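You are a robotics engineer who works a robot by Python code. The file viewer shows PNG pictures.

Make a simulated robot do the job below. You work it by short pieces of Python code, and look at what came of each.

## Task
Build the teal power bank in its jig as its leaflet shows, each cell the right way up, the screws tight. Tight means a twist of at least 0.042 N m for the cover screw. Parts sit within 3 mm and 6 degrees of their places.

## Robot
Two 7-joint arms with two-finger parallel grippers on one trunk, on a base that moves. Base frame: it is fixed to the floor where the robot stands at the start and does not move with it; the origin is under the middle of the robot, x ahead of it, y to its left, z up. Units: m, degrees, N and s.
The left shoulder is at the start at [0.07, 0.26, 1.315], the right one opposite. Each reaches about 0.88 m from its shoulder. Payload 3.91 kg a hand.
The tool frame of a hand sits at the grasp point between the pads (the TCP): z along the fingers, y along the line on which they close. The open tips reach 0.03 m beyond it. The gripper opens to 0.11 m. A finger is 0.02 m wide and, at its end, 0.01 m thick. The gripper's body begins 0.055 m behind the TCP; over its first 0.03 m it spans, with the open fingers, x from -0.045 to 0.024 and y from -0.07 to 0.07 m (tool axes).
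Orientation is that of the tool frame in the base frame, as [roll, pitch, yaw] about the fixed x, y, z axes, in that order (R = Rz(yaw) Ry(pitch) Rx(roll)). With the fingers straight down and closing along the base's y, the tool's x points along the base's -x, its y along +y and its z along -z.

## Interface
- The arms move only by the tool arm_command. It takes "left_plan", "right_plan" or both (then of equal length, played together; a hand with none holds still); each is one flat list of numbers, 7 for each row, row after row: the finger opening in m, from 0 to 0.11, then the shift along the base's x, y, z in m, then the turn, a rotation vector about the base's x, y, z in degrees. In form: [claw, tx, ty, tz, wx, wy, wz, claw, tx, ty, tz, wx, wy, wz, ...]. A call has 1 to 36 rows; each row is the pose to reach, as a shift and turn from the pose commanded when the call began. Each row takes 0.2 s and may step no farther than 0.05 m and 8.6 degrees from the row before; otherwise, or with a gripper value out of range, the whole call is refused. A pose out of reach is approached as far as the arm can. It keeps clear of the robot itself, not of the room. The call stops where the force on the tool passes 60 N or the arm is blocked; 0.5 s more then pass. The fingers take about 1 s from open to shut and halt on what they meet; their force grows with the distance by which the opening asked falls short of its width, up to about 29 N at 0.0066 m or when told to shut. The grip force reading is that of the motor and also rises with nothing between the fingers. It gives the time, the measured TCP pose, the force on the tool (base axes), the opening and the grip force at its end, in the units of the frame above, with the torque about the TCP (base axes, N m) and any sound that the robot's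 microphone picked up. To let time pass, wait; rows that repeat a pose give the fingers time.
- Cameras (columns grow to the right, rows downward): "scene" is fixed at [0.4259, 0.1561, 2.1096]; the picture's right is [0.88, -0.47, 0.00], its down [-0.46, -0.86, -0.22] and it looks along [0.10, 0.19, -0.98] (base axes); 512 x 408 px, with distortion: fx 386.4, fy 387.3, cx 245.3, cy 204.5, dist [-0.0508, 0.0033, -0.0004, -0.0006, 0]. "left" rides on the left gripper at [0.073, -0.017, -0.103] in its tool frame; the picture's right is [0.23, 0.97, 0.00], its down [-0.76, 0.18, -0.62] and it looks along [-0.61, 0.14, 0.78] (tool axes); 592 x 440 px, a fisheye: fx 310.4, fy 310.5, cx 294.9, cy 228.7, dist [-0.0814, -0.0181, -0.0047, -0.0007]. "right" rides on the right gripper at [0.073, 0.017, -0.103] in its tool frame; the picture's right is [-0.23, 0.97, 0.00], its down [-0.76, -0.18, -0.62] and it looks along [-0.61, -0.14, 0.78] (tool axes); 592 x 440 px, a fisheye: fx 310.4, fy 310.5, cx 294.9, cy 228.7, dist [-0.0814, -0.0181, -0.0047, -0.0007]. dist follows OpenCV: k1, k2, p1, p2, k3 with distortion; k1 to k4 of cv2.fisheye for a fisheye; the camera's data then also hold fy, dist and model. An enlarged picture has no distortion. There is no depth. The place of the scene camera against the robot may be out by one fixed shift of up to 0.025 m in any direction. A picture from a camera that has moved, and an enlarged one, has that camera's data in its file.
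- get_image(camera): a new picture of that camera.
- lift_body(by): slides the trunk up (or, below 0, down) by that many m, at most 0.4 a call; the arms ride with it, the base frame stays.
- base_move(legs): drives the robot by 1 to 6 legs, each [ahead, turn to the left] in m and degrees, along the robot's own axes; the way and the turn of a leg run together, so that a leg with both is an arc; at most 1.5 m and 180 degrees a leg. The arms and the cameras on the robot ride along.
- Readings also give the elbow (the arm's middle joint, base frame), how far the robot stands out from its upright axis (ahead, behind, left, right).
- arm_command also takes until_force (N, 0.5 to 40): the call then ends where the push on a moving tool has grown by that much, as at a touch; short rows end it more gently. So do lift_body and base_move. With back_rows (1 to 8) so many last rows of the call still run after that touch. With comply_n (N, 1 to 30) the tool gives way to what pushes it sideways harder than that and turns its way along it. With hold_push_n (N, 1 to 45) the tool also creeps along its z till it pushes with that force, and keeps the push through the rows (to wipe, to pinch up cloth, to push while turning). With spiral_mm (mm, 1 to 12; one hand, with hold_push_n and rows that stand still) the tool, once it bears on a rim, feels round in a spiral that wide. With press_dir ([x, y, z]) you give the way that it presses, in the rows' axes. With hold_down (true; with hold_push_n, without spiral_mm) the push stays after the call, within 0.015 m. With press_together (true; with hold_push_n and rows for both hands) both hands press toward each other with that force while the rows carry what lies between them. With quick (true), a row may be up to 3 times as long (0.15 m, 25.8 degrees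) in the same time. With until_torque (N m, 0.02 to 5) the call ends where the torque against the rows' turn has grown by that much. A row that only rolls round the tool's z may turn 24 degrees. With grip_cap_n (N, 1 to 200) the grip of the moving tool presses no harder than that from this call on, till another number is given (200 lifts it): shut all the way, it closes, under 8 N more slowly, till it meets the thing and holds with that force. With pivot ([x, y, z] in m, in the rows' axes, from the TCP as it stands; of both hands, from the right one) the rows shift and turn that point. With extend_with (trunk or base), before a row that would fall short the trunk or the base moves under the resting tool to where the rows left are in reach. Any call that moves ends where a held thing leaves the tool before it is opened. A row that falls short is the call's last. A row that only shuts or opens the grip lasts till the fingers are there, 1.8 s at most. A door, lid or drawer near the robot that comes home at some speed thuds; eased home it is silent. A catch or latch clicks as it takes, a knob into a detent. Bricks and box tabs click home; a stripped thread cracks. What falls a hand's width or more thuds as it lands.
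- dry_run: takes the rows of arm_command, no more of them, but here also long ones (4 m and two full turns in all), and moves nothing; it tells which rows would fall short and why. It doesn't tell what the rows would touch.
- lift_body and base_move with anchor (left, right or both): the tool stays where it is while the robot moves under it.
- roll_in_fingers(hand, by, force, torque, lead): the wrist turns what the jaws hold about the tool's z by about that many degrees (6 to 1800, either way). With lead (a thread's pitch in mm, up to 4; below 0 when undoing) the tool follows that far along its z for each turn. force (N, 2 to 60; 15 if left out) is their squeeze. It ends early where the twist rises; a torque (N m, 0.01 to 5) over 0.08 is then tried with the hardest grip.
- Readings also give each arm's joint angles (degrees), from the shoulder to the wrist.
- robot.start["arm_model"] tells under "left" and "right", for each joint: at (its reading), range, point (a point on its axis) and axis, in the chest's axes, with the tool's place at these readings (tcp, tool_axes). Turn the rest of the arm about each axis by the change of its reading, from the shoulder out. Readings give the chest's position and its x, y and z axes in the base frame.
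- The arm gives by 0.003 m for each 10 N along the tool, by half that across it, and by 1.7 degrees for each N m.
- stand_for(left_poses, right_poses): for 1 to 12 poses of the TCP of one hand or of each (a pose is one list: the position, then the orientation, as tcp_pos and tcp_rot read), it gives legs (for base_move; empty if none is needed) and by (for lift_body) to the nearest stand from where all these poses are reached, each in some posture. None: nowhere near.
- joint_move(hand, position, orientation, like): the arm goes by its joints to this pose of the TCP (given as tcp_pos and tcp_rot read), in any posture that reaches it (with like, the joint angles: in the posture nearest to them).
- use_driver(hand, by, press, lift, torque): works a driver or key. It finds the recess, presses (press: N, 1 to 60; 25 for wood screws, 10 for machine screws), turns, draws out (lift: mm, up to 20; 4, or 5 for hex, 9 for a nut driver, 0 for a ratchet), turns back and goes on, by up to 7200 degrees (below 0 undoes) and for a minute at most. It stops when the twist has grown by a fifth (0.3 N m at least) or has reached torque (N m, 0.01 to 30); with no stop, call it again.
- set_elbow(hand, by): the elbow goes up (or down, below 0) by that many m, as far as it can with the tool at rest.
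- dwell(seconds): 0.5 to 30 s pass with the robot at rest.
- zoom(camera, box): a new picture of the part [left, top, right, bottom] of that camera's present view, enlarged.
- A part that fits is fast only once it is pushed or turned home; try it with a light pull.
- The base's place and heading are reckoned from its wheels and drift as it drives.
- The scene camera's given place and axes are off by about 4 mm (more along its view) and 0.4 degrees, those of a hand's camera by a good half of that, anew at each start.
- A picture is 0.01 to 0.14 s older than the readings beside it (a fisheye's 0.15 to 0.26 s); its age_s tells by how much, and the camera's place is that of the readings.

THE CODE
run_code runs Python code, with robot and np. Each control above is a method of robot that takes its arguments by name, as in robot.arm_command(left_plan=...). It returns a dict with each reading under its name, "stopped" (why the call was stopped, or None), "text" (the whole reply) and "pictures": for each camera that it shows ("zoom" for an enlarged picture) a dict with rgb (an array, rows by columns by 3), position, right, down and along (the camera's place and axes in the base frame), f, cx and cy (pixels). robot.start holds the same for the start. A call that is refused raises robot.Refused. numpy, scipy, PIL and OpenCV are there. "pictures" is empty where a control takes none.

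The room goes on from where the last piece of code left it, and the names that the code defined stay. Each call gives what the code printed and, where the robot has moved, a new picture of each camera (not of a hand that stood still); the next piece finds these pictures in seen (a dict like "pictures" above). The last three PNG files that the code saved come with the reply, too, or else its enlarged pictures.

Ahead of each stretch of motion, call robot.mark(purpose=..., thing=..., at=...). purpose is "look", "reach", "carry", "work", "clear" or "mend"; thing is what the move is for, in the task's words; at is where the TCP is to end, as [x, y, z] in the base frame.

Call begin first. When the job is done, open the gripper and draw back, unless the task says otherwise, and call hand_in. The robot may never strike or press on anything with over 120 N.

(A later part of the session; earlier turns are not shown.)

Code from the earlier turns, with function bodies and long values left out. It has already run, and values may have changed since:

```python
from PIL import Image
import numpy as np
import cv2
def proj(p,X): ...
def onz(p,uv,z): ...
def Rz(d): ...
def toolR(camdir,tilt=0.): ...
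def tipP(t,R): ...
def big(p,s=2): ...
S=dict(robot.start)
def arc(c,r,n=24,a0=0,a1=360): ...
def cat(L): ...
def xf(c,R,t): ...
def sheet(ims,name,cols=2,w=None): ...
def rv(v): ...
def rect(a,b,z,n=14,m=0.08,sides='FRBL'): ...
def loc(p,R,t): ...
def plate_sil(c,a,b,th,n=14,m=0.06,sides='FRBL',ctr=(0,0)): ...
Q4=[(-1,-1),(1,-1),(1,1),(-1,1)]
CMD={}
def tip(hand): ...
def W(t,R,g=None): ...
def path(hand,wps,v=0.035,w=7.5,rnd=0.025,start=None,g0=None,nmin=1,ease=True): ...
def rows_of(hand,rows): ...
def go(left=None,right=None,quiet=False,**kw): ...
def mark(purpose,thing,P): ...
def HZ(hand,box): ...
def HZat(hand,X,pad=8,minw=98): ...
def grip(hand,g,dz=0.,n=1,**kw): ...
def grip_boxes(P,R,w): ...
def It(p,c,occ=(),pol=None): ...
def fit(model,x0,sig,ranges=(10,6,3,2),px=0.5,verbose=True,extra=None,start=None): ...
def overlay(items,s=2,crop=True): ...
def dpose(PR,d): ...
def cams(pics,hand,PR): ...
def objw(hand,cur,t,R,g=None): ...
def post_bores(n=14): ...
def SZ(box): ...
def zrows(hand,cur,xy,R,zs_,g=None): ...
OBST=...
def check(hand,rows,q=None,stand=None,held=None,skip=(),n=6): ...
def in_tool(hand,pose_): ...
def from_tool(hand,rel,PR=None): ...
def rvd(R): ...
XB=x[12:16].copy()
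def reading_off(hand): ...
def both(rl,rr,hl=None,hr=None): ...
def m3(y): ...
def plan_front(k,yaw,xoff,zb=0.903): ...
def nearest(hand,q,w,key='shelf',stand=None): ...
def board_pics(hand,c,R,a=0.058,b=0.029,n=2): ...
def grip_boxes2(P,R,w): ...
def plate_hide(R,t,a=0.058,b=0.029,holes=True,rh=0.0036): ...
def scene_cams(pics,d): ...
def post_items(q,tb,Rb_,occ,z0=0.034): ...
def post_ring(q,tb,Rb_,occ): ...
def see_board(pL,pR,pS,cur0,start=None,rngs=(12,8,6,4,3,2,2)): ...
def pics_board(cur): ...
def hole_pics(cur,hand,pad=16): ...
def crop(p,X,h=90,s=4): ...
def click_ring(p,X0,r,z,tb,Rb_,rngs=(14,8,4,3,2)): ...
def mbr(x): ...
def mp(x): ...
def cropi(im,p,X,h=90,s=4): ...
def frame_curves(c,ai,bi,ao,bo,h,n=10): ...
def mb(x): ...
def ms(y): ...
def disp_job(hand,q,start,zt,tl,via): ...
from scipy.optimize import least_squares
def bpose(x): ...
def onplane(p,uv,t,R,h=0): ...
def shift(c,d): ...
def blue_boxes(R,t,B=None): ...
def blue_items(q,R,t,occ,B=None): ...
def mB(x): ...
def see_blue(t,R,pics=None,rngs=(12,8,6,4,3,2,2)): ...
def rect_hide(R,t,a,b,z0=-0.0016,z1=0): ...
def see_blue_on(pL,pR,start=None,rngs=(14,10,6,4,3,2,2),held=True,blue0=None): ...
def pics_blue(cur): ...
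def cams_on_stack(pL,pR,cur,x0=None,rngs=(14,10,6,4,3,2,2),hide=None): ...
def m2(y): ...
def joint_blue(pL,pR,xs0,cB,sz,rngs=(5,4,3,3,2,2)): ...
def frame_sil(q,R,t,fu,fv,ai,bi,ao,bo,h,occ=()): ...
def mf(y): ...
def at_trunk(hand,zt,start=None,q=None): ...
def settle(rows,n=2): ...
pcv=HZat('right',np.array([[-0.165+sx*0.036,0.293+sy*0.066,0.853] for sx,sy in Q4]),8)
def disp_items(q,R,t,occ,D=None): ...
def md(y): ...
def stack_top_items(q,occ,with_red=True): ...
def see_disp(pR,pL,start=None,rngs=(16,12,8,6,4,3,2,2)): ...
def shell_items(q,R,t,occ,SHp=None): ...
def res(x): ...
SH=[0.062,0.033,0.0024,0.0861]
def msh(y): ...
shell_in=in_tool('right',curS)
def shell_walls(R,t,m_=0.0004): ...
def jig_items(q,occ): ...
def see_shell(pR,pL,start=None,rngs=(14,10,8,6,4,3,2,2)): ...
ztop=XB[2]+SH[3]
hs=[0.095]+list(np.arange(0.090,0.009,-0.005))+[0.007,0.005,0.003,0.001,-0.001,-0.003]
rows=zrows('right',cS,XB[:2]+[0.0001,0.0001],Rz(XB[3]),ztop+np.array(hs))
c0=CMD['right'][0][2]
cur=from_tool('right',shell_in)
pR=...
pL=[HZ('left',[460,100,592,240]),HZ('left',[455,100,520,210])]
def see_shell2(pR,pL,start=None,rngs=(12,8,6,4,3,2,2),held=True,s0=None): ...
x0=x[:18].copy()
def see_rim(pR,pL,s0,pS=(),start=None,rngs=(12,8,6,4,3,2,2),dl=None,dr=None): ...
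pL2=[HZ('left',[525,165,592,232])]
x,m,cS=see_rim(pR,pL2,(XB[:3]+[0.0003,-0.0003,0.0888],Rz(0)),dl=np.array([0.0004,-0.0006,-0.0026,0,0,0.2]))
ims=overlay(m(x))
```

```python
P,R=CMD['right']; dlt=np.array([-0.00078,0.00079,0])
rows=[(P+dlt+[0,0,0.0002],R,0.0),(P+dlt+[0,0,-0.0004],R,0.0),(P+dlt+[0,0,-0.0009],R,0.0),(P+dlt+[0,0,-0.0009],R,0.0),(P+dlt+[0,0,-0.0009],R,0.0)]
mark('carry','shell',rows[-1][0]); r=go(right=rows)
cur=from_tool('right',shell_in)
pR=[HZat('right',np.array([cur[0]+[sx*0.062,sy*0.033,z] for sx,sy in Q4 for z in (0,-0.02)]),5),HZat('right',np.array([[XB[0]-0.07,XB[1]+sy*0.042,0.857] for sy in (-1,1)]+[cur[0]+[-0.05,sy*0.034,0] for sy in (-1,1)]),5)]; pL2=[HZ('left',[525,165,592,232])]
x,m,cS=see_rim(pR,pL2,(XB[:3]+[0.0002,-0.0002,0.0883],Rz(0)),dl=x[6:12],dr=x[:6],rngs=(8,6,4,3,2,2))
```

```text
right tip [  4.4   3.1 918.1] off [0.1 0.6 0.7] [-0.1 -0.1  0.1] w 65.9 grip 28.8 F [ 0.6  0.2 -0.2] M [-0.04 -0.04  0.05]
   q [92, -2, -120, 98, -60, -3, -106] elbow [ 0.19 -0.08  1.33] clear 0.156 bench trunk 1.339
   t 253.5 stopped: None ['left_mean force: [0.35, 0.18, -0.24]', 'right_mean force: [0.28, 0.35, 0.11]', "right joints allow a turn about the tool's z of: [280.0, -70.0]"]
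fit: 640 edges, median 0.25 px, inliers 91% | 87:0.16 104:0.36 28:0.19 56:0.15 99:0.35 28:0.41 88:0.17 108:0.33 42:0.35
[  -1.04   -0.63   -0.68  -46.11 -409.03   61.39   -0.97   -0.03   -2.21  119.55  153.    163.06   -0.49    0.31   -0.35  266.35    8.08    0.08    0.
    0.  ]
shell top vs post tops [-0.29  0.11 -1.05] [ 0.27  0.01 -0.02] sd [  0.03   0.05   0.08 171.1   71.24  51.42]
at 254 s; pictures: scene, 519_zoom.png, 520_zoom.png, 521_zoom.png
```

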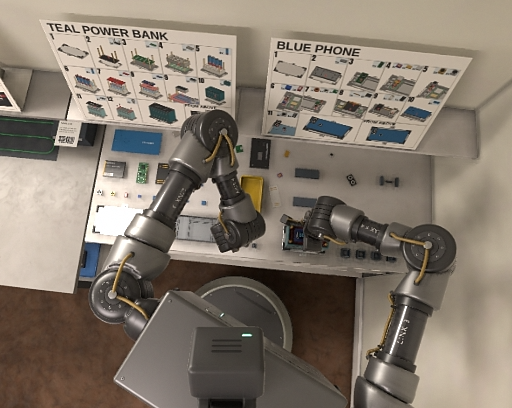

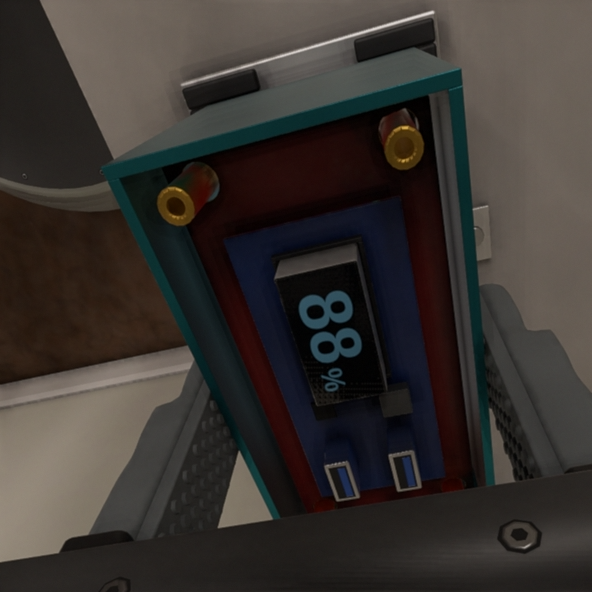

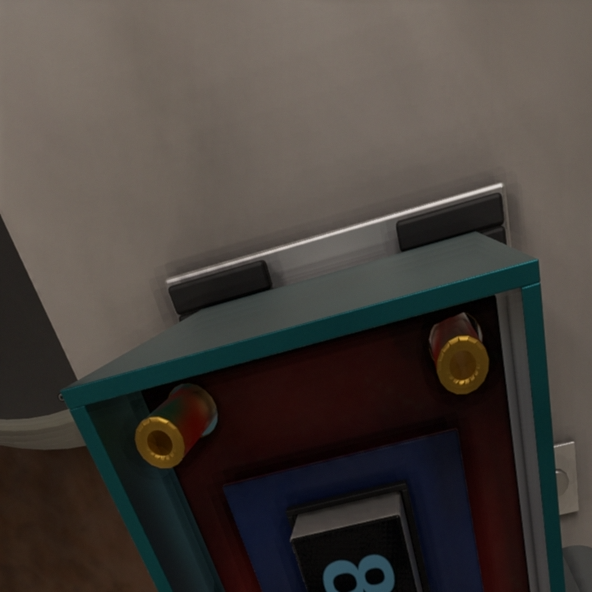

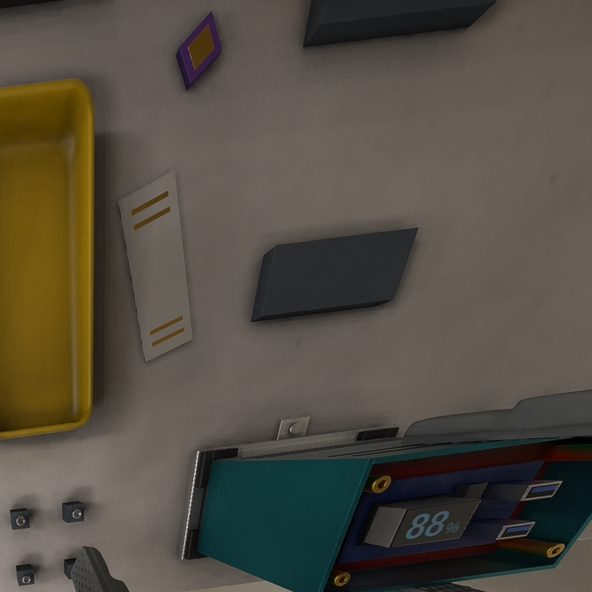

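```python
XSI=cS; OBST.pop('shell'); OBST.pop('display'); OBST.pop('postsL'); OBST.pop('postsR'); OBST.pop('usb'); OBST['stack']=([-0.059,-0.032,0.847],[0.067,0.036,0.947])
t=tip('right'); R=CMD['right'][1]
r0=[(CMD['right'][0]+[0,0,dz],R,0.08) for dz in (0.008,0.028)]
for tp,Rp in (([0.27,0.06,0.97],toolR(110,10)),([0.25,0.09,0.97],toolR(110,10)),([0.25,0.10,0.96],toolR(120,15))):
    rr=r0+path('right',[W([t[0]+0.003,t[1],0.975],R,0.08),W(tp,Rp,0.05)],rnd=0.012,w=8.2,start=r0[-1][:2],g0=0.08); check('right',rr,n=4)
CV=np.array([-0.1646,0.2925,0.854]); Rc=toolR(90.3,45)
rl=path('left',[W([-0.19,0.10,0.925],toolR(80,30),0.08),W([-0.167,0.22,0.905],Rc,0.08),W([CV[0],CV[1]+0.002,0.876],Rc,0.08)],rnd=0.02); ev=check('left',rl,n=6)
for e in ev[::2]: print(e[0].round(0),e[5].round(2))
r2=path('left',[W([CV[0],CV[1]+0.007,0.8585],Rc),W([CV[0],CV[1],0.885],Rc),W([-0.16,0.19,0.925],toolR(80,45)),W([-0.10,0.08,0.975],toolR(35,45)),W([0.011,0.002,0.975],toolR(0,45)),W([0.011,0.002,0.953],toolR(0,45))],start=rl[-1][:2],g0=0.066,w=8); ev2=check('left',r2,q=ev[-1][0],skip=('cover','stack'),n=5)
for e in ev2[::2]: print(e[0].round(0),e[5].round(2))
```

```text
right 13 rows err 0.0000 margin 22 end [  94.   30. -115.   85.  -57.    3.  -79.] [ 0.36 -0.2   1.35] stack 5@1 wall 16@12 shelf 90@12 cells 94@12
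right 13 rows err 0.0000 margin 22 end [  93.   25. -114.   79.  -58.    5.  -79.] [ 0.33 -0.17  1.35] stack 5@1 wall 40@12 shelf 60@12 leaf 76@12
right 12 rows err 0.0000 margin 22 end [  91.   27. -114.   78.  -52.    6.  -91.] [ 0.34 -0.18  1.33] stack 5@1 wall 30@11 shelf 62@11 leaf 78@11
left 10 rows err 0.0000 margin 7 end [  86.   11. -140.   87.  -52.  -45.   19.] [-0.29  0.15  1.29] cover 13@9 tray 27@6 shelf 34@7 phone 42@0 screws 43@0 leaf 52@9
[  89.   10. -131.  135.  -72.  -42.   42.] [-0.28  0.15  1.31]
[  91.    7. -134.  128.  -76.  -46.   50.] [-0.27  0.14  1.32]
[  90.    7. -136.  116.  -76.  -48.   49.] [-0.27  0.14  1.31]
[  87.    7. -137.  102.  -72.  -49.   42.] [-0.27  0.14  1.3 ]
[  86.   10. -139.   90.  -55.  -47.   22.] [-0.29  0.15  1.29]
left 17 rows err 0.0000 margin 6 end [  86.   18. -131.  118.   -4.  -36.  -85.] [-0.34  0.16  1.3 ] shelf 24@2 tray 28@0 leaf 47@0 bench 55@0 back 98@0
[  85.   10. -141.   85.  -51.  -45.   18.] [-0.29  0.14  1.28]
[  88.   11. -139.   96.  -59.  -49.   25.] [-0.29  0.15  1.3 ]
[  89.    8. -137.  110.  -72.  -55.   39.] [-0.28  0.14  1.31]
[  91.    8. -138.  120.  -71.  -63.   34.] [-0.27  0.14  1.32]
[  93.   15. -138.  128.  -45.  -68.   -4.] [-0.32  0.16  1.34]
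[  90.   27. -135.  131.  -11.  -64.  -56.] [-0.4   0.17  1.32]
[  89.   25. -132.  129.   -7.  -53.  -72.] [-0.38  0.17  1.31]
[  89.   20. -130.  123.   -6.  -40.  -80.] [-0.35  0.16  1.31]
[  86.   18. -131.  118.   -4.  -36.  -85.] [-0.34  0.16  1.3 ]
at 254 s; pictures: none, as the robot has not moved
```

```python
rr=r0+path('right',[W([t[0]+0.003,t[1],0.975],R,0.08),W([0.25,0.09,0.97],toolR(110,10),0.05)],rnd=0.012,w=8.2,start=r0[-1][:2],g0=0.08)
rl=path('left',[W([-0.19,0.10,0.925],toolR(80,30),0.082),W([-0.167,0.22,0.902],Rc,0.08),W([CV[0],CV[1]+0.002,0.876],Rc,0.08)],rnd=0.02); both(rl,rr); print(robot.dry_run(left_plan=rows_of('left',rl))['text'])
mark('clear','shell',rr[2][0]); grip('right',0.08,quiet=True); print(S['right_width'])
mark('reach','cover',tipP(CV,Rc)); r=go(left=settle(rl,3),right=rr)
p=HZat('left',np.array([CV+[sx*0.06,sy*0.068,0] for sx,sy in Q4]),5); Image.fromarray(np.clip(big(p,2)*1.6,0,255).astype(np.uint8)).save('a1.png')
```

```text
both [58, 53, 44, 32, 47, 69, 92, 137, 182, 217, 250, 282, 295]
every row is in reach
0.0799
left tip [-164.4  294.6  875. ] off [ 0.3  0.1 -1. ] [ 0.  -0.1  0.4] w 79.5 grip 0.1 F [ 0.1  0.3 -0.2] M [-0.   -0.01  0.01]
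   q [81, 16, -128, 87, -57, -51, 12] elbow [-0.33  0.15  1.26] clear 0.041 shelf trunk 1.336
right tip [248.7  89.7 969.7] off [-1.  -0.2 -0.2] [-0.3  0.4  0.5] w 50.4 grip 0.1 F [-0.4  0.2 -0.1] M [ 0.01 -0.   -0.01]
   q [93, 25, -113, 80, -59, 5, -79] elbow [ 0.34 -0.17  1.34] clear 0.039 wall trunk 1.336
   t 257.7 stopped: None ["left joints allow a turn about the tool's z of: [190.0, -360.0]", "right joints allow a turn about the tool's z of: [260.0, -110.0]"]
at 258 s; pictures: scene, right, left, a1.png
```

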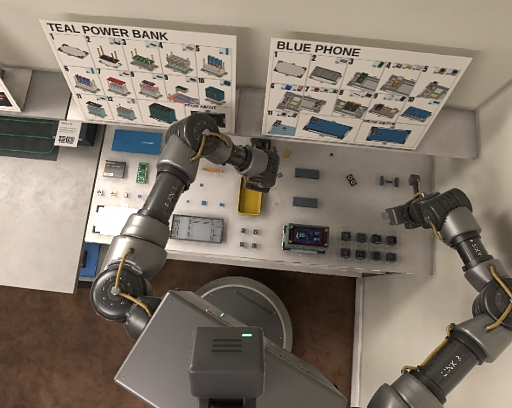

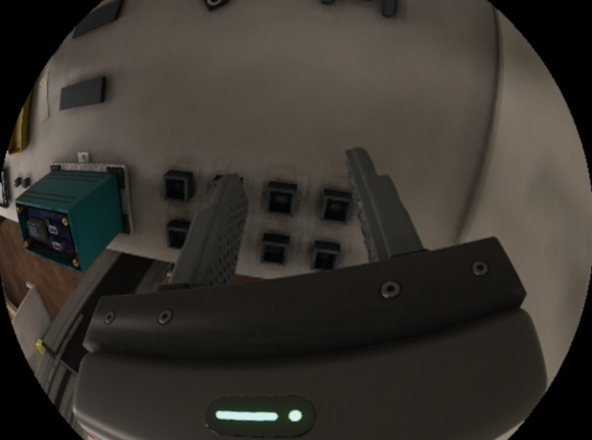

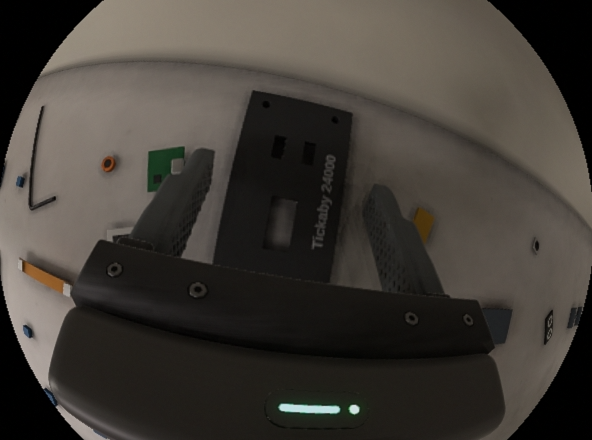

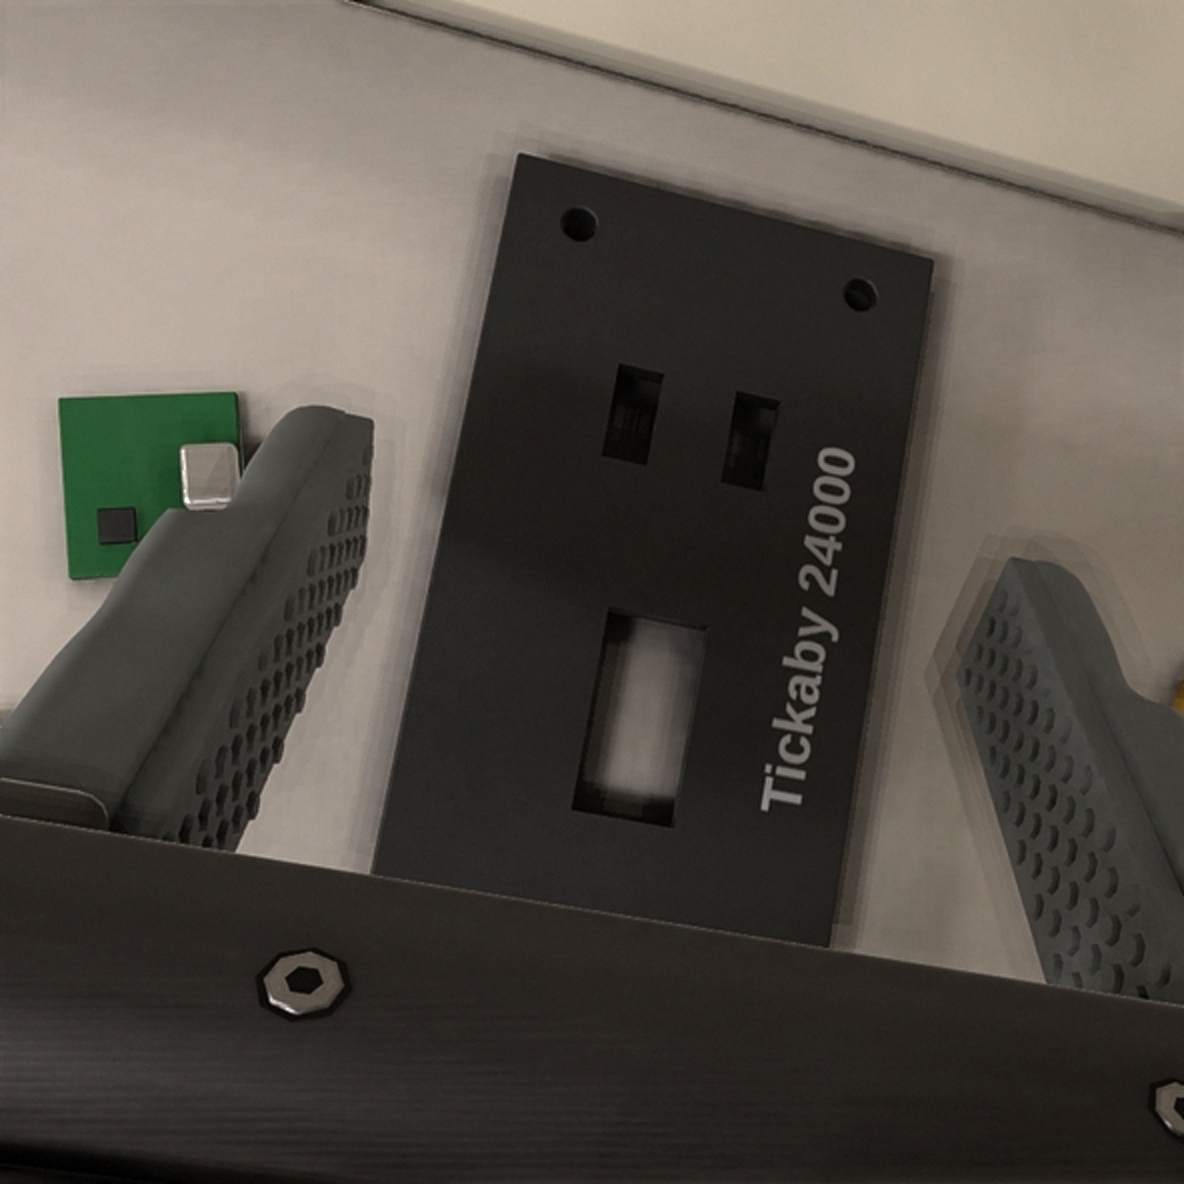

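```python
pcl=[HZat('left',np.array([CV+[sx*0.036,v_,0] for sx in (-1,1) for v_ in vs]),6) for vs in ((0.015,0.066),(-0.045,0.02))]
CO=dict(a=0.062,b=0.033,th=0.003,rh=0.0022,wu=-0.018,wa=0.0155,wb=0.0075,uu=0.026,uv=0.009,ua=0.0078,ub=0.004)
def cover_items(q,R,t,occ,C=None,openings=True):
    C=C or CO; c=loc(q,R,t); out=[It(q,xf(plate_sil(c,C['a'],C['b'],C['th'],26),R,t),occ),It(q,xf(cat([arc([sx*0.053,sy*0.022,0],C['rh'],14) for sx,sy in Q4]),R,t),occ)]
    if openings: out.append(It(q,xf(cat([shift(rect(C['wa'],C['wb'],0,8,0.1),[C['wu'],0,0])]+[shift(rect(C['ua'],C['ub'],0,5,0.15),[C['uu'],s*C['uv'],0]) for s in (-1,1)]),R,t),occ))
    return out
# first guess from picked points
obs=[(p,(518,152),(0.062,0.033,0)),(p,(934,259),(0.062,-0.033,0)),(p,(579,223),(0.053,0.022,0)),(p,(860,295),(0.053,-0.022,0))]
def res(x):
    R=Rz(x[3]); return np.concatenate([proj(q,np.array([x[:3]+R@X]))[0]-(np.array(uv)/2-0.25) for q,uv,X in obs]+[[onplane(p,np.array(uv)/2,x[:3],R)[0,1]*3000-s_*99 ] for uv,s_ in (((372,872),1),((830,944),-1))])
s=least_squares(res,[*CV,90.3],x_scale=[1e-3]*3+[1]); print(s.x.round(4),s.fun.round(1)); c0=(s.x[:3],Rz(s.x[3]))
for uv in ((610,606),(708,627),(673,827),(571,810),(618,364),(664,374),(646,465),(602,456),(561,223),(598,223)): print((onplane(p,np.array(uv)/2,*c0)*1000).round(1),end=' ')
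obs2=[((457,215),(0.062,0.033,0)),((817,174),(0.062,-0.033,0)),((416,1009),(-0.062,0.033,0)),((509,262),(0.053,0.022,0)),((752,236),(0.053,-0.022,0)),((476,950),(-0.053,0.022,0)),((729,948),(-0.053,-0.022,0))]
def res2(x):
    R=rv(x[3:6])@c0[1]; return np.concatenate([proj(pcv,np.array([c0[0]+x[:3]+R@X]))[0]-(np.array(uv)/2-0.25) for uv,X in obs2])
s2=least_squares(res2,np.zeros(6),x_scale=[1e-3]*3+[1]*3); print('\n',s2.x*1000,s2.fun.round(1)); c1=(c0[0]+s2.x[:3],rv(s2.x[3:6])@c0[1])
pts=np.array([[0.062,-0.033,-z] for z in (0.002,0.003,0.004,0.005)]+[[0.0593,-0.0303,-z] for z in (0.005,0.006,0.007,0.008)]+[[0.04,-0.0303,-0.006]]); print((proj(pcv,pts@c1[1].T+c1[0])*2).round(0).tolist())
Image.fromarray(np.clip(cv2.resize(pcv['rgb'][60:220,360:460],None,fx=7,fy=7,interpolation=cv2.INTER_CUBIC)*2.5,0,255).astype(np.uint8)).save('a1.png')
```

```text
[-0.1648  0.2937  0.8554 90.084 ] [-0.  -0.3  0.2 -0.5  0.4  1.  -0.3 -0.2 -0.3 -0. ]
[[-3.3  7.3  0. ]] [[-3.4 -7.5  0. ]] [[-33.3  -7.3   0. ]] [[-33.4   7.5   0. ]] [[33.  12.5  0. ]] [[33.1  5.5  0. ]] [[18.7  5.8  0. ]] [[18.6 12.4  0. ]] [[52.5 24.7  0. ]] [[54.  19.3  0. ]] 
 [   0.7218    0.6228    0.3603  451.1098 -323.1404 -290.9187] [-0.6 -0.4 -0.1 -0.7 -0.7  0.3  0.8  0.6 -0.   0.7  0.8 -0.5 -0.2  0.1]
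[[828.0, 178.0], [833.0, 180.0], [839.0, 183.0], [844.0, 186.0], [829.0, 204.0], [834.0, 207.0], [840.0, 210.0], [845.0, 212.0], [831.0, 328.0]]
at 258 s; pictures: a1.png
```

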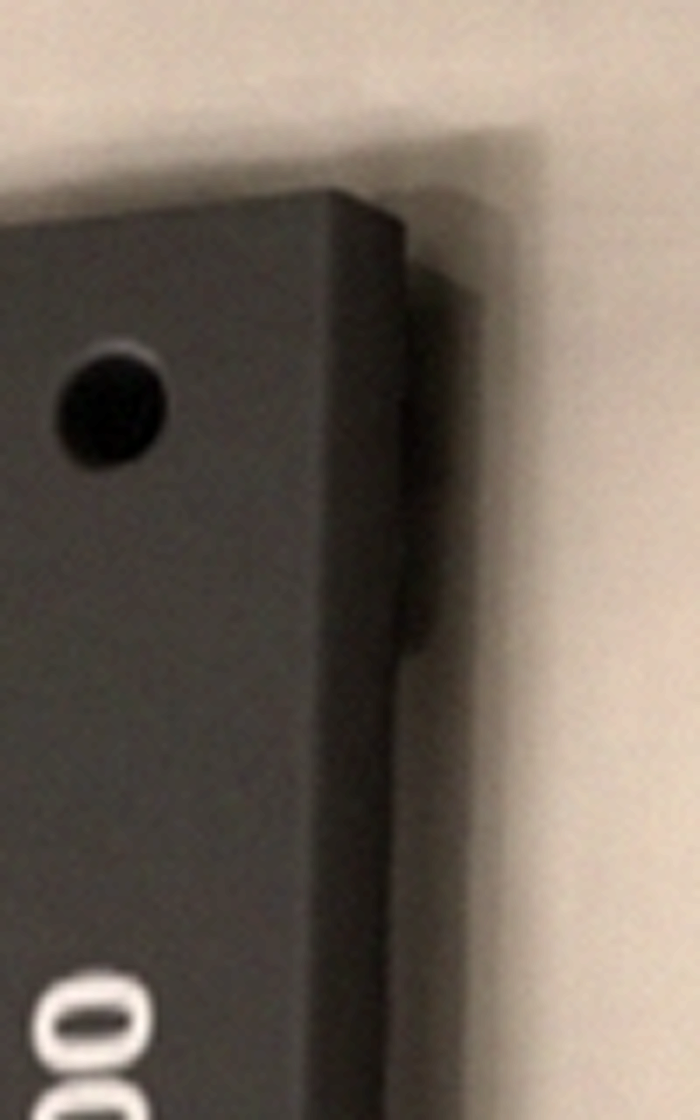

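```python
CO.update(wu=-0.0183,wa=0.015,wb=0.0074,uu=0.0259,ua=0.0072,ub=0.0034,rh=0.0027); ck=['rh','wu','wa','wb','uu','uv','ua','ub','a']
gb=grip_boxes2(*CMD['left'],S['left_width'])
def mcv(y):
    C=dict(CO); C.update(zip(ck,y[6:])); return sum([cover_items(q,rv(y[3:6])@c0[1],c0[0]+y[:3],gb,C) for q in pcl],[])
y,sd=fit(mcv,np.r_[np.zeros(6),[CO[k_] for k_ in ck]],[0.001]*3+[0.3]*3+[0.0004]*8+[0.0001],ranges=(8,5,4,3,2,2)); print((y*1000).round(2),(sd[:6]*1000).round(2)); CO.update(zip(ck,y[6:]))
cC=(c0[0]+y[:3],rv(y[3:6])@c0[1]); print(cC[0]); sheet(overlay(mcv(y)),'a1.png',2,880)
print('green module',[onz(p,np.array(uv)/2,0.853).round(4) for uv in ((238,393),(243,480))], 'yellow',onz(p,np.array((1175,700))/2,0.853))
```

```text
fit: 228 edges, median 0.16 px, inliers 94% | 55:0.12 25:0.52 46:0.16 36:0.70 66:0.16
[  -0.04   -0.3     1.09   51.77  -96.63 -114.55    2.74  -18.59   14.56    7.51   25.83    8.98    7.22    3.55   62.17] [  0.02   0.09   0.11 164.65 113.67  29.74]
[-0.1648  0.2934  0.8565]
green module [array([[-0.2295,  0.3105,  0.853 ]]), array([[-0.2262,  0.2982,  0.853 ]])] yellow [[-0.0812  0.2943  0.853 ]]
at 258 s; pictures: a1.png
```

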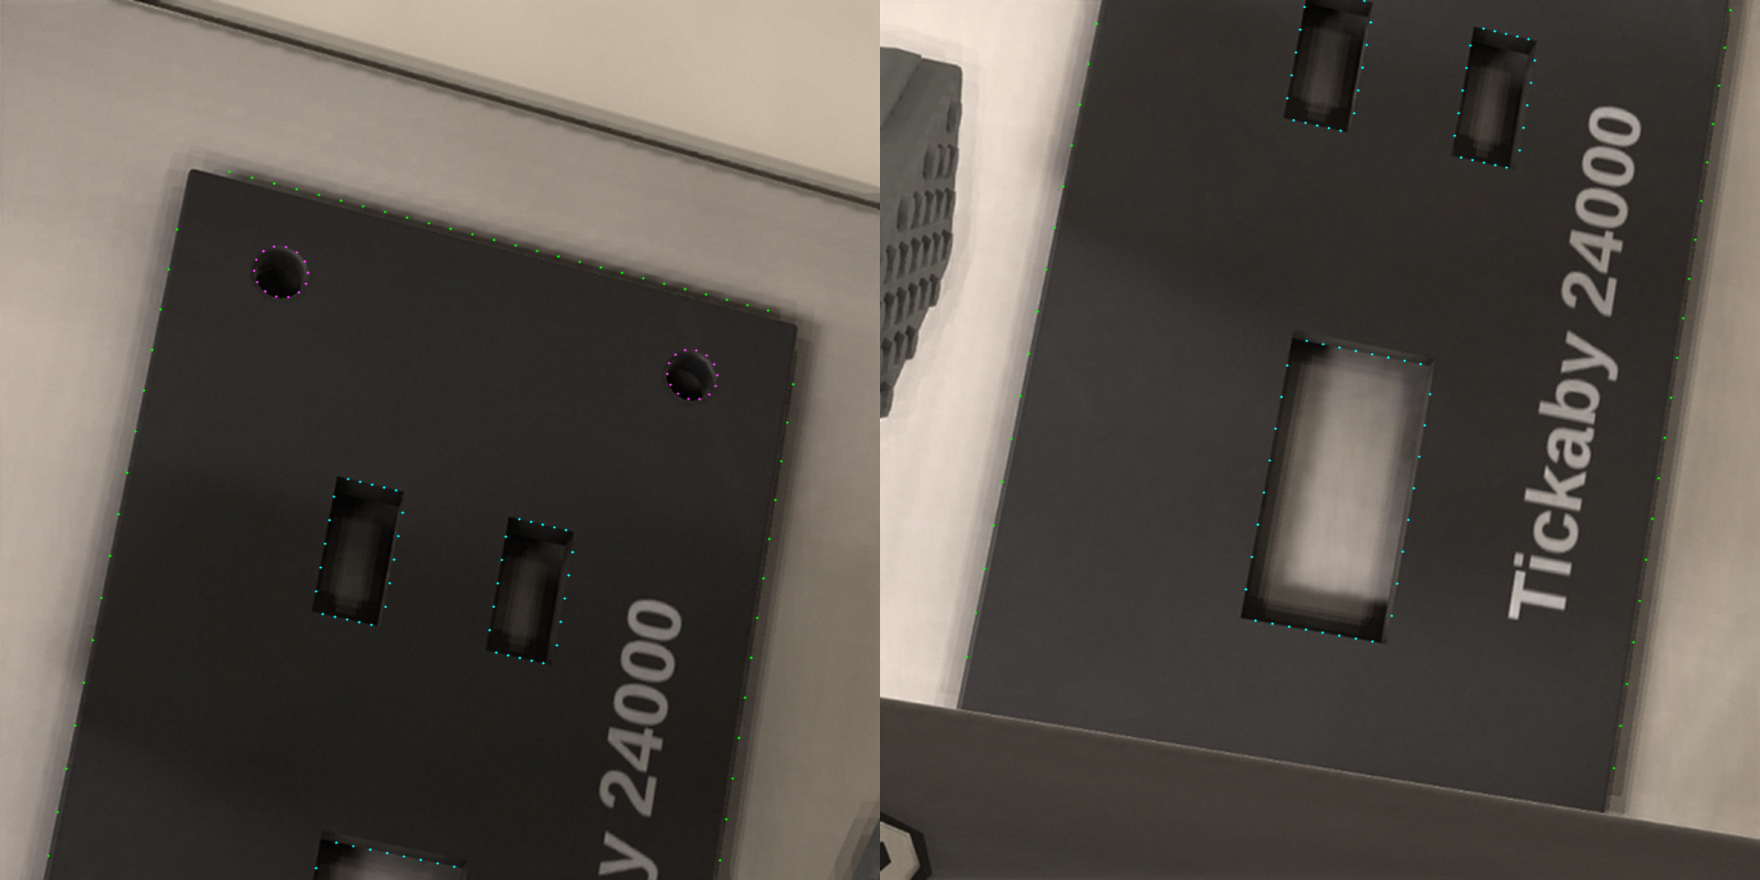

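```python
k=592/880
obs=[(pcl[0],(189.5,168.5),(0.062,0.033,0)),(pcl[0],(798,324.5),(0.062,-0.033,0)),(pcl[0],(281,272),(0.053,0.022,0)),(pcl[0],(691.5,375),(0.053,-0.022,0))]
def res(x):
    R=Rz(x[3]); return np.concatenate([proj(q,np.array([x[:3]+R@X]))[0]-(np.array(uv)*k-0.5) for q,uv,X in obs]+[[onplane(pcl[1],np.array(uv)*k-0.5,x[:3],R)[0,1]*6000-s_*198 ] for uv,s_ in (((78,708),1),((724,810),-1))])
s=least_squares(res,[*CV,90.3],x_scale=[1e-3]*3+[1]); print(s.x.round(4),s.fun.round(1)); c0=(s.x[:3],Rz(s.x[3]))
CO.update(wu=-0.018,wa=0.015,wb=0.0075,uu=0.026,ua=0.0072,ub=0.0035,rh=0.0027,a=0.062,uv=0.009)
y,sd=fit(mcv,np.r_[np.zeros(6),[CO[k_] for k_ in ck]],[0.001]*3+[0.15,0.15,0.3]+[0.0003]*8+[0.00005],ranges=(1.5,1.5,1.5)); print((y*1000).round(2))
cC=(c0[0]+y[:3],rv(y[3:6])@c0[1]); print(cC[0]); ims=overlay(mcv(y))
ph=HZat('left',np.array([cC[0]+cC[1]@[0.053,0.022,0]]),20,196)
sheet([ims[0],np.clip(cv2.resize(ph['rgb'][196:396,196:396],None,fx=5,fy=5,interpolation=cv2.INTER_CUBIC)*3.5,0,255).astype(np.uint8)],'a1.png',2,880)
```

```text
[-0.1649  0.2938  0.8553 89.9927] [ 0.8 -1.3  0.6 -1.  -0.1  1.4 -1.5  0.9 -0.2  0.3]
fit: 218 edges, median 0.17 px, inliers 89% | 51:0.21 23:0.60 47:0.10 35:0.15 62:0.17
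[  -0.05   -0.23    0.15 -154.09  135.02   14.54    2.41  -17.92   14.87    7.48   26.09    9.08    7.28    3.4    61.95]
[-0.1649  0.2935  0.8555]
at 258 s; pictures: a1.png
```

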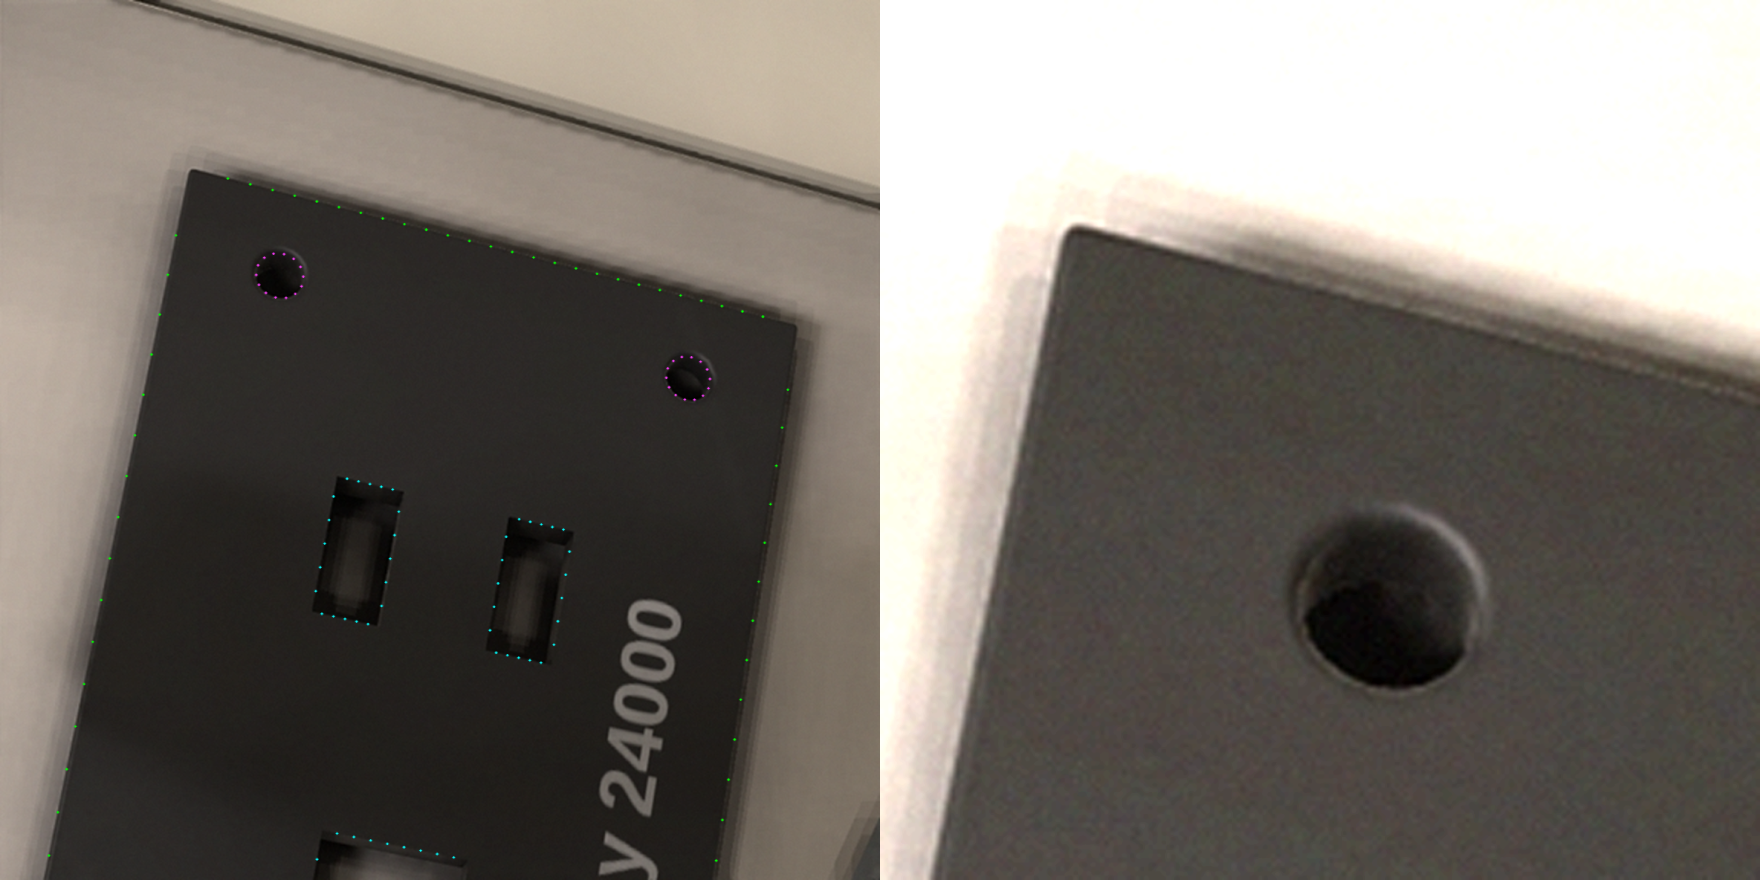

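```python
CO.update(rh=0.0025,wu=-0.018,wa=0.0149,wb=0.0075,uu=0.026,ua=0.0073,ub=0.0034,uv=0.009,a=0.062)
cC=(cC[0],c0[1]); Rg=cC[1]@toolR(0,45); tg=cC[0]+cC[1]@[0.00707,0,-0.0038+0.00707]; print(tg)
rl=path('left',[W(tg+[0,0,0.003],Rg,0.075)],v=0.007)+[W(tg+[0,0,0.001],Rg,0.075),W(tg,Rg,0.075)]
mark('reach','cover',tipP(tg,Rg)); r=go(left=rl,until_force=3)
r=grip('left',0.0,grip_cap_n=18)
def see_cover_in(c,rngs=(3,2,1.5,1.5)):
    pz=[HZat('left',np.array([c[0]+c[1]@[u_,sy*0.036,0] for sy in (-1,1) for u_ in us]),6) for us in ((0.015,0.066),(-0.04,0.02))]; gb=grip_boxes2(*CMD['left'],S['left_width']+0.002)
    def m(y): return sum([cover_items(q,rv(y[3:6])@c[1],c[0]+y[:3],gb) for q in pz],[])
    y,sd=fit(m,np.zeros(6),[0.001]*3+[0.7]*3,ranges=rngs); print((y*1000).round(2),(sd*1000).round(2)); return (c[0]+y[:3],rv(y[3:6])@c[1]),m(y)
cC2,it=see_cover_in(cC,(5,3,2,1.5,1.5)); sheet(overlay(it),'a1.png',2,800)
```

```text
[-0.1649  0.3006  0.8587]
left tip [-164.6  301.   858.1] off [ 0.3  0.4 -0.5] [-0.1 -0.1  0.1] w 74.9 grip 0.1 F [-0.4  0.7 -1. ] M [ 0.01 -0.04  0.01]
   q [77, 19, -123, 84, -53, -53, 1] elbow [-0.35  0.15  1.24] clear 0.031 shelf trunk 1.338
   t 259.3 stopped: None ["left joints allow a turn about the tool's z of: [190.0, -360.0]"]
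left tip [-164.7  301.3  857.9] off [ 0.2  0.7 -0.7] [-0.1 -0.1  0. ] w 65.0 grip 16.8 F [-1.   0.6  1.2] M [ 0.    0.   -0.01]
   q [77, 19, -123, 84, -52, -53, 1] elbow [-0.35  0.15  1.24] clear 0.031 shelf trunk 1.338
   t 260.3 stopped: None ['left_mean force: [0.31, -0.12, 0.28]', 'right_mean force: [-0.3, -0.04, -0.29]', "left joints allow a turn about the tool's z of: [190.0, -360.0]"]
fit: 217 edges, median 0.33 px, inliers 85% | 50:0.33 25:0.66 47:0.16 25:0.50 70:0.20
[  -0.06   -0.09    1.74 -725.04 -293.93   93.28] [  0.02   0.04   0.12  92.11 115.57  36.98]
at 260 s; pictures: scene, left, a1.png
```

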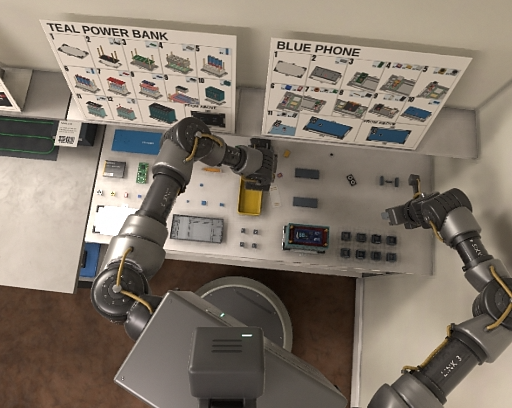

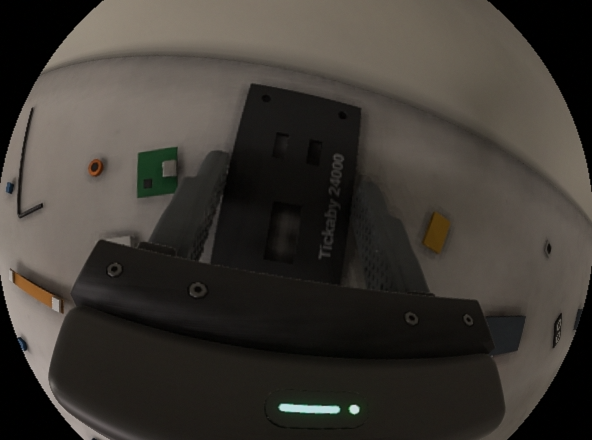

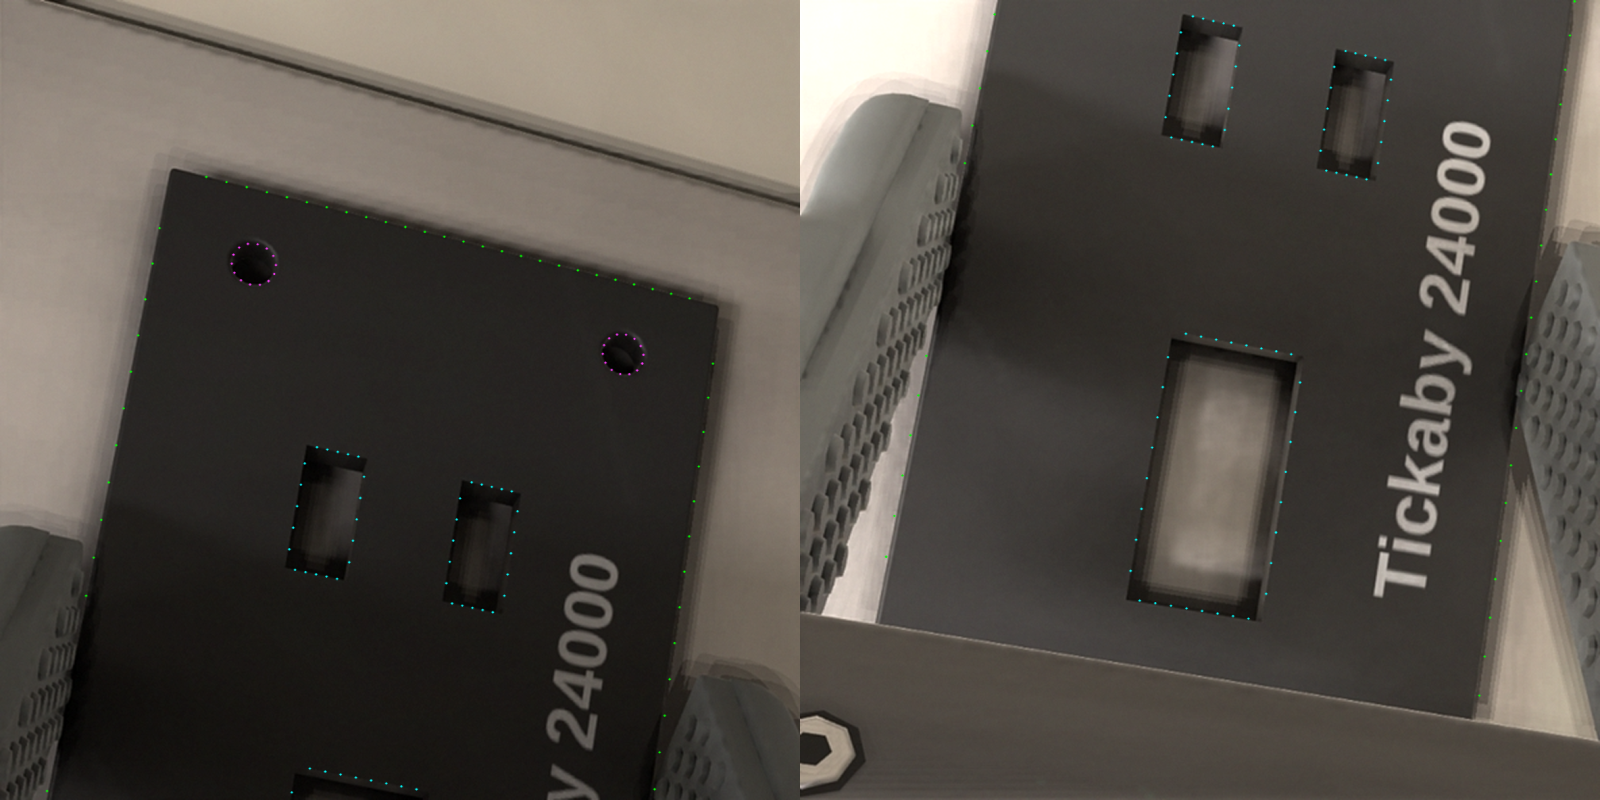

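```python
cC2=(cC[0]+[0,0,0.0003],cC[1]); cover_in=in_tool('left',cC2); OBST.pop('cover')
hp=np.array([cover_in[0]+cover_in[1]@[a,b,-0.005] for a in np.linspace(-0.062,0.062,7) for b in (-0.033,0,0.033)])
TC=XB[:2]+[-0.0001,0.0001]
wp=[objw('left',cC2,cC2[0]+[0,-0.006,0.02],cC2[1]),objw('left',cC2,[-0.158,0.19,0.915],Rz(78)),objw('left',cC2,[-0.10,0.085,0.975],Rz(38)),objw('left',cC2,[TC[0]-0.002,TC[1]+0.002,0.974],Rz(0))]
rl=path('left',wp,v=0.03,w=7.5,rnd=0.012)+zrows('left',cC2,TC,Rz(0),[0.966,0.959,0.9568,0.9568,0.9568])
ev=check('left',rl,held=hp,n=7); both(rl,[(*CMD['right'],0.05)],hp); d=robot.dry_run(left_plan=rows_of('left',rl))['text']; print(d)
print([((a[0]+a[1]@cover_in[0])*1000).round(0).astype(int).tolist() for a in rl])
```

```text
left 22 rows err 0.0000 margin 2 end [  76.   25. -112.  119.  -20.  -37.  -89.] [-0.38  0.15  1.24] stack 3@19 tray 12@1 shelf 30@2 leaf 35@0 bench 56@0 screws 88@7 back 97@0
both [316, 315, 307, 300, 295, 291, 283, 279, 272, 250, 231, 212, 197, 187, 175, 159, 155, 155, 157, 158, 158, 158]
every row is in reach
[[-165, 291, 865], [-164, 274, 881], [-162, 248, 892], [-160, 222, 902], [-158, 196, 913], [-150, 176, 923], [-139, 157, 934], [-129, 139, 945], [-119, 120, 955], [-109, 101, 966], [-97, 83, 974], [-78, 68, 975], [-59, 53, 975], [-40, 38, 974], [-21, 23, 974], [-4, 9, 974], [2, 4, 974], [4, 2, 966], [4, 2, 959], [4, 2, 957], [4, 2, 957], [4, 2, 957]]
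at 260 s; pictures: scene
```

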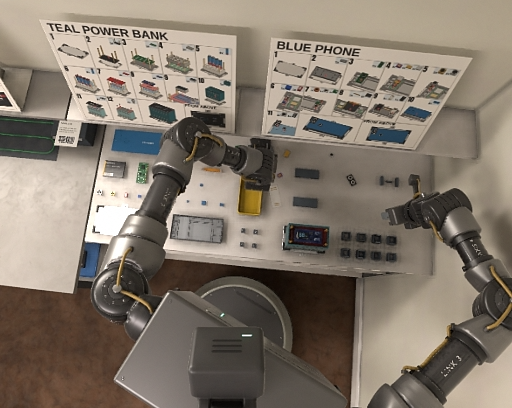

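```python
wp[0]=objw('left',cC2,cC2[0]+[0,-0.008,0.028],cC2[1]); wp[1]=objw('left',cC2,[-0.158,0.19,0.918],Rz(78))
rl=path('left',wp,v=0.03,w=7.5,rnd=0.010)+zrows('left',cC2,TC,Rz(0),[0.966,0.959,0.9568,0.9568,0.9568]); ev=check('left',rl,held=hp,n=4)
mark('carry','cover',rl[-1][0]); r=go(left=rl)
cur=from_tool('left',cover_in)
def pics_cover(cur):
    pL=[HZat('left',np.array([cur[0]+cur[1]@[u_,sy*0.036,z] for sy in (-1,1) for u_ in us for z in (0,-0.012)]),6) for us in ((0.015,0.066),(-0.04,0.02))]
    pR=[HZat('right',np.array([cur[0]+cur[1]@[u_,sy*0.036,z] for sy in (-1,1) for u_ in (0.0,0.064) for z in (0,-0.1)]),6)]
    return pL,pR,[SZ([275,208,340,258])]
PC=pics_cover(cur); sheet([np.clip(big(p,2)*1.6,0,255).astype(np.uint8) for p in PC[0]+PC[1]+PC[2]],'a1.png',2,590)
```

```text
left 22 rows err 0.0000 margin 1 end [  75.   25. -111.  119.  -21.  -37.  -90.] [-0.38  0.15  1.24] stack 3@19 tray 17@2 shelf 25@2 leaf 35@0
left tip [ 10.2   1.1 959.3] off [-1.  -0.8 -0.6] [ 0.1 -0.3  0.6] w 65.0 grip 16.7 F [ 0.  -0.8  0. ] M [ 0.02 -0.03 -0.02]
   q [75, 25, -112, 119, -19, -37, -90] elbow [-0.38  0.15  1.24] clear 0.059 leaf trunk 1.340
   t 264.8 stopped: None ['left_mean force: [0.28, 0.4, -0.23]', 'right_mean force: [0.19, 0.42, 0.12]', "left joints allow a turn about the tool's z of: [90.0, -270.0]"]
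at 265 s; pictures: scene, left, a1.png
```

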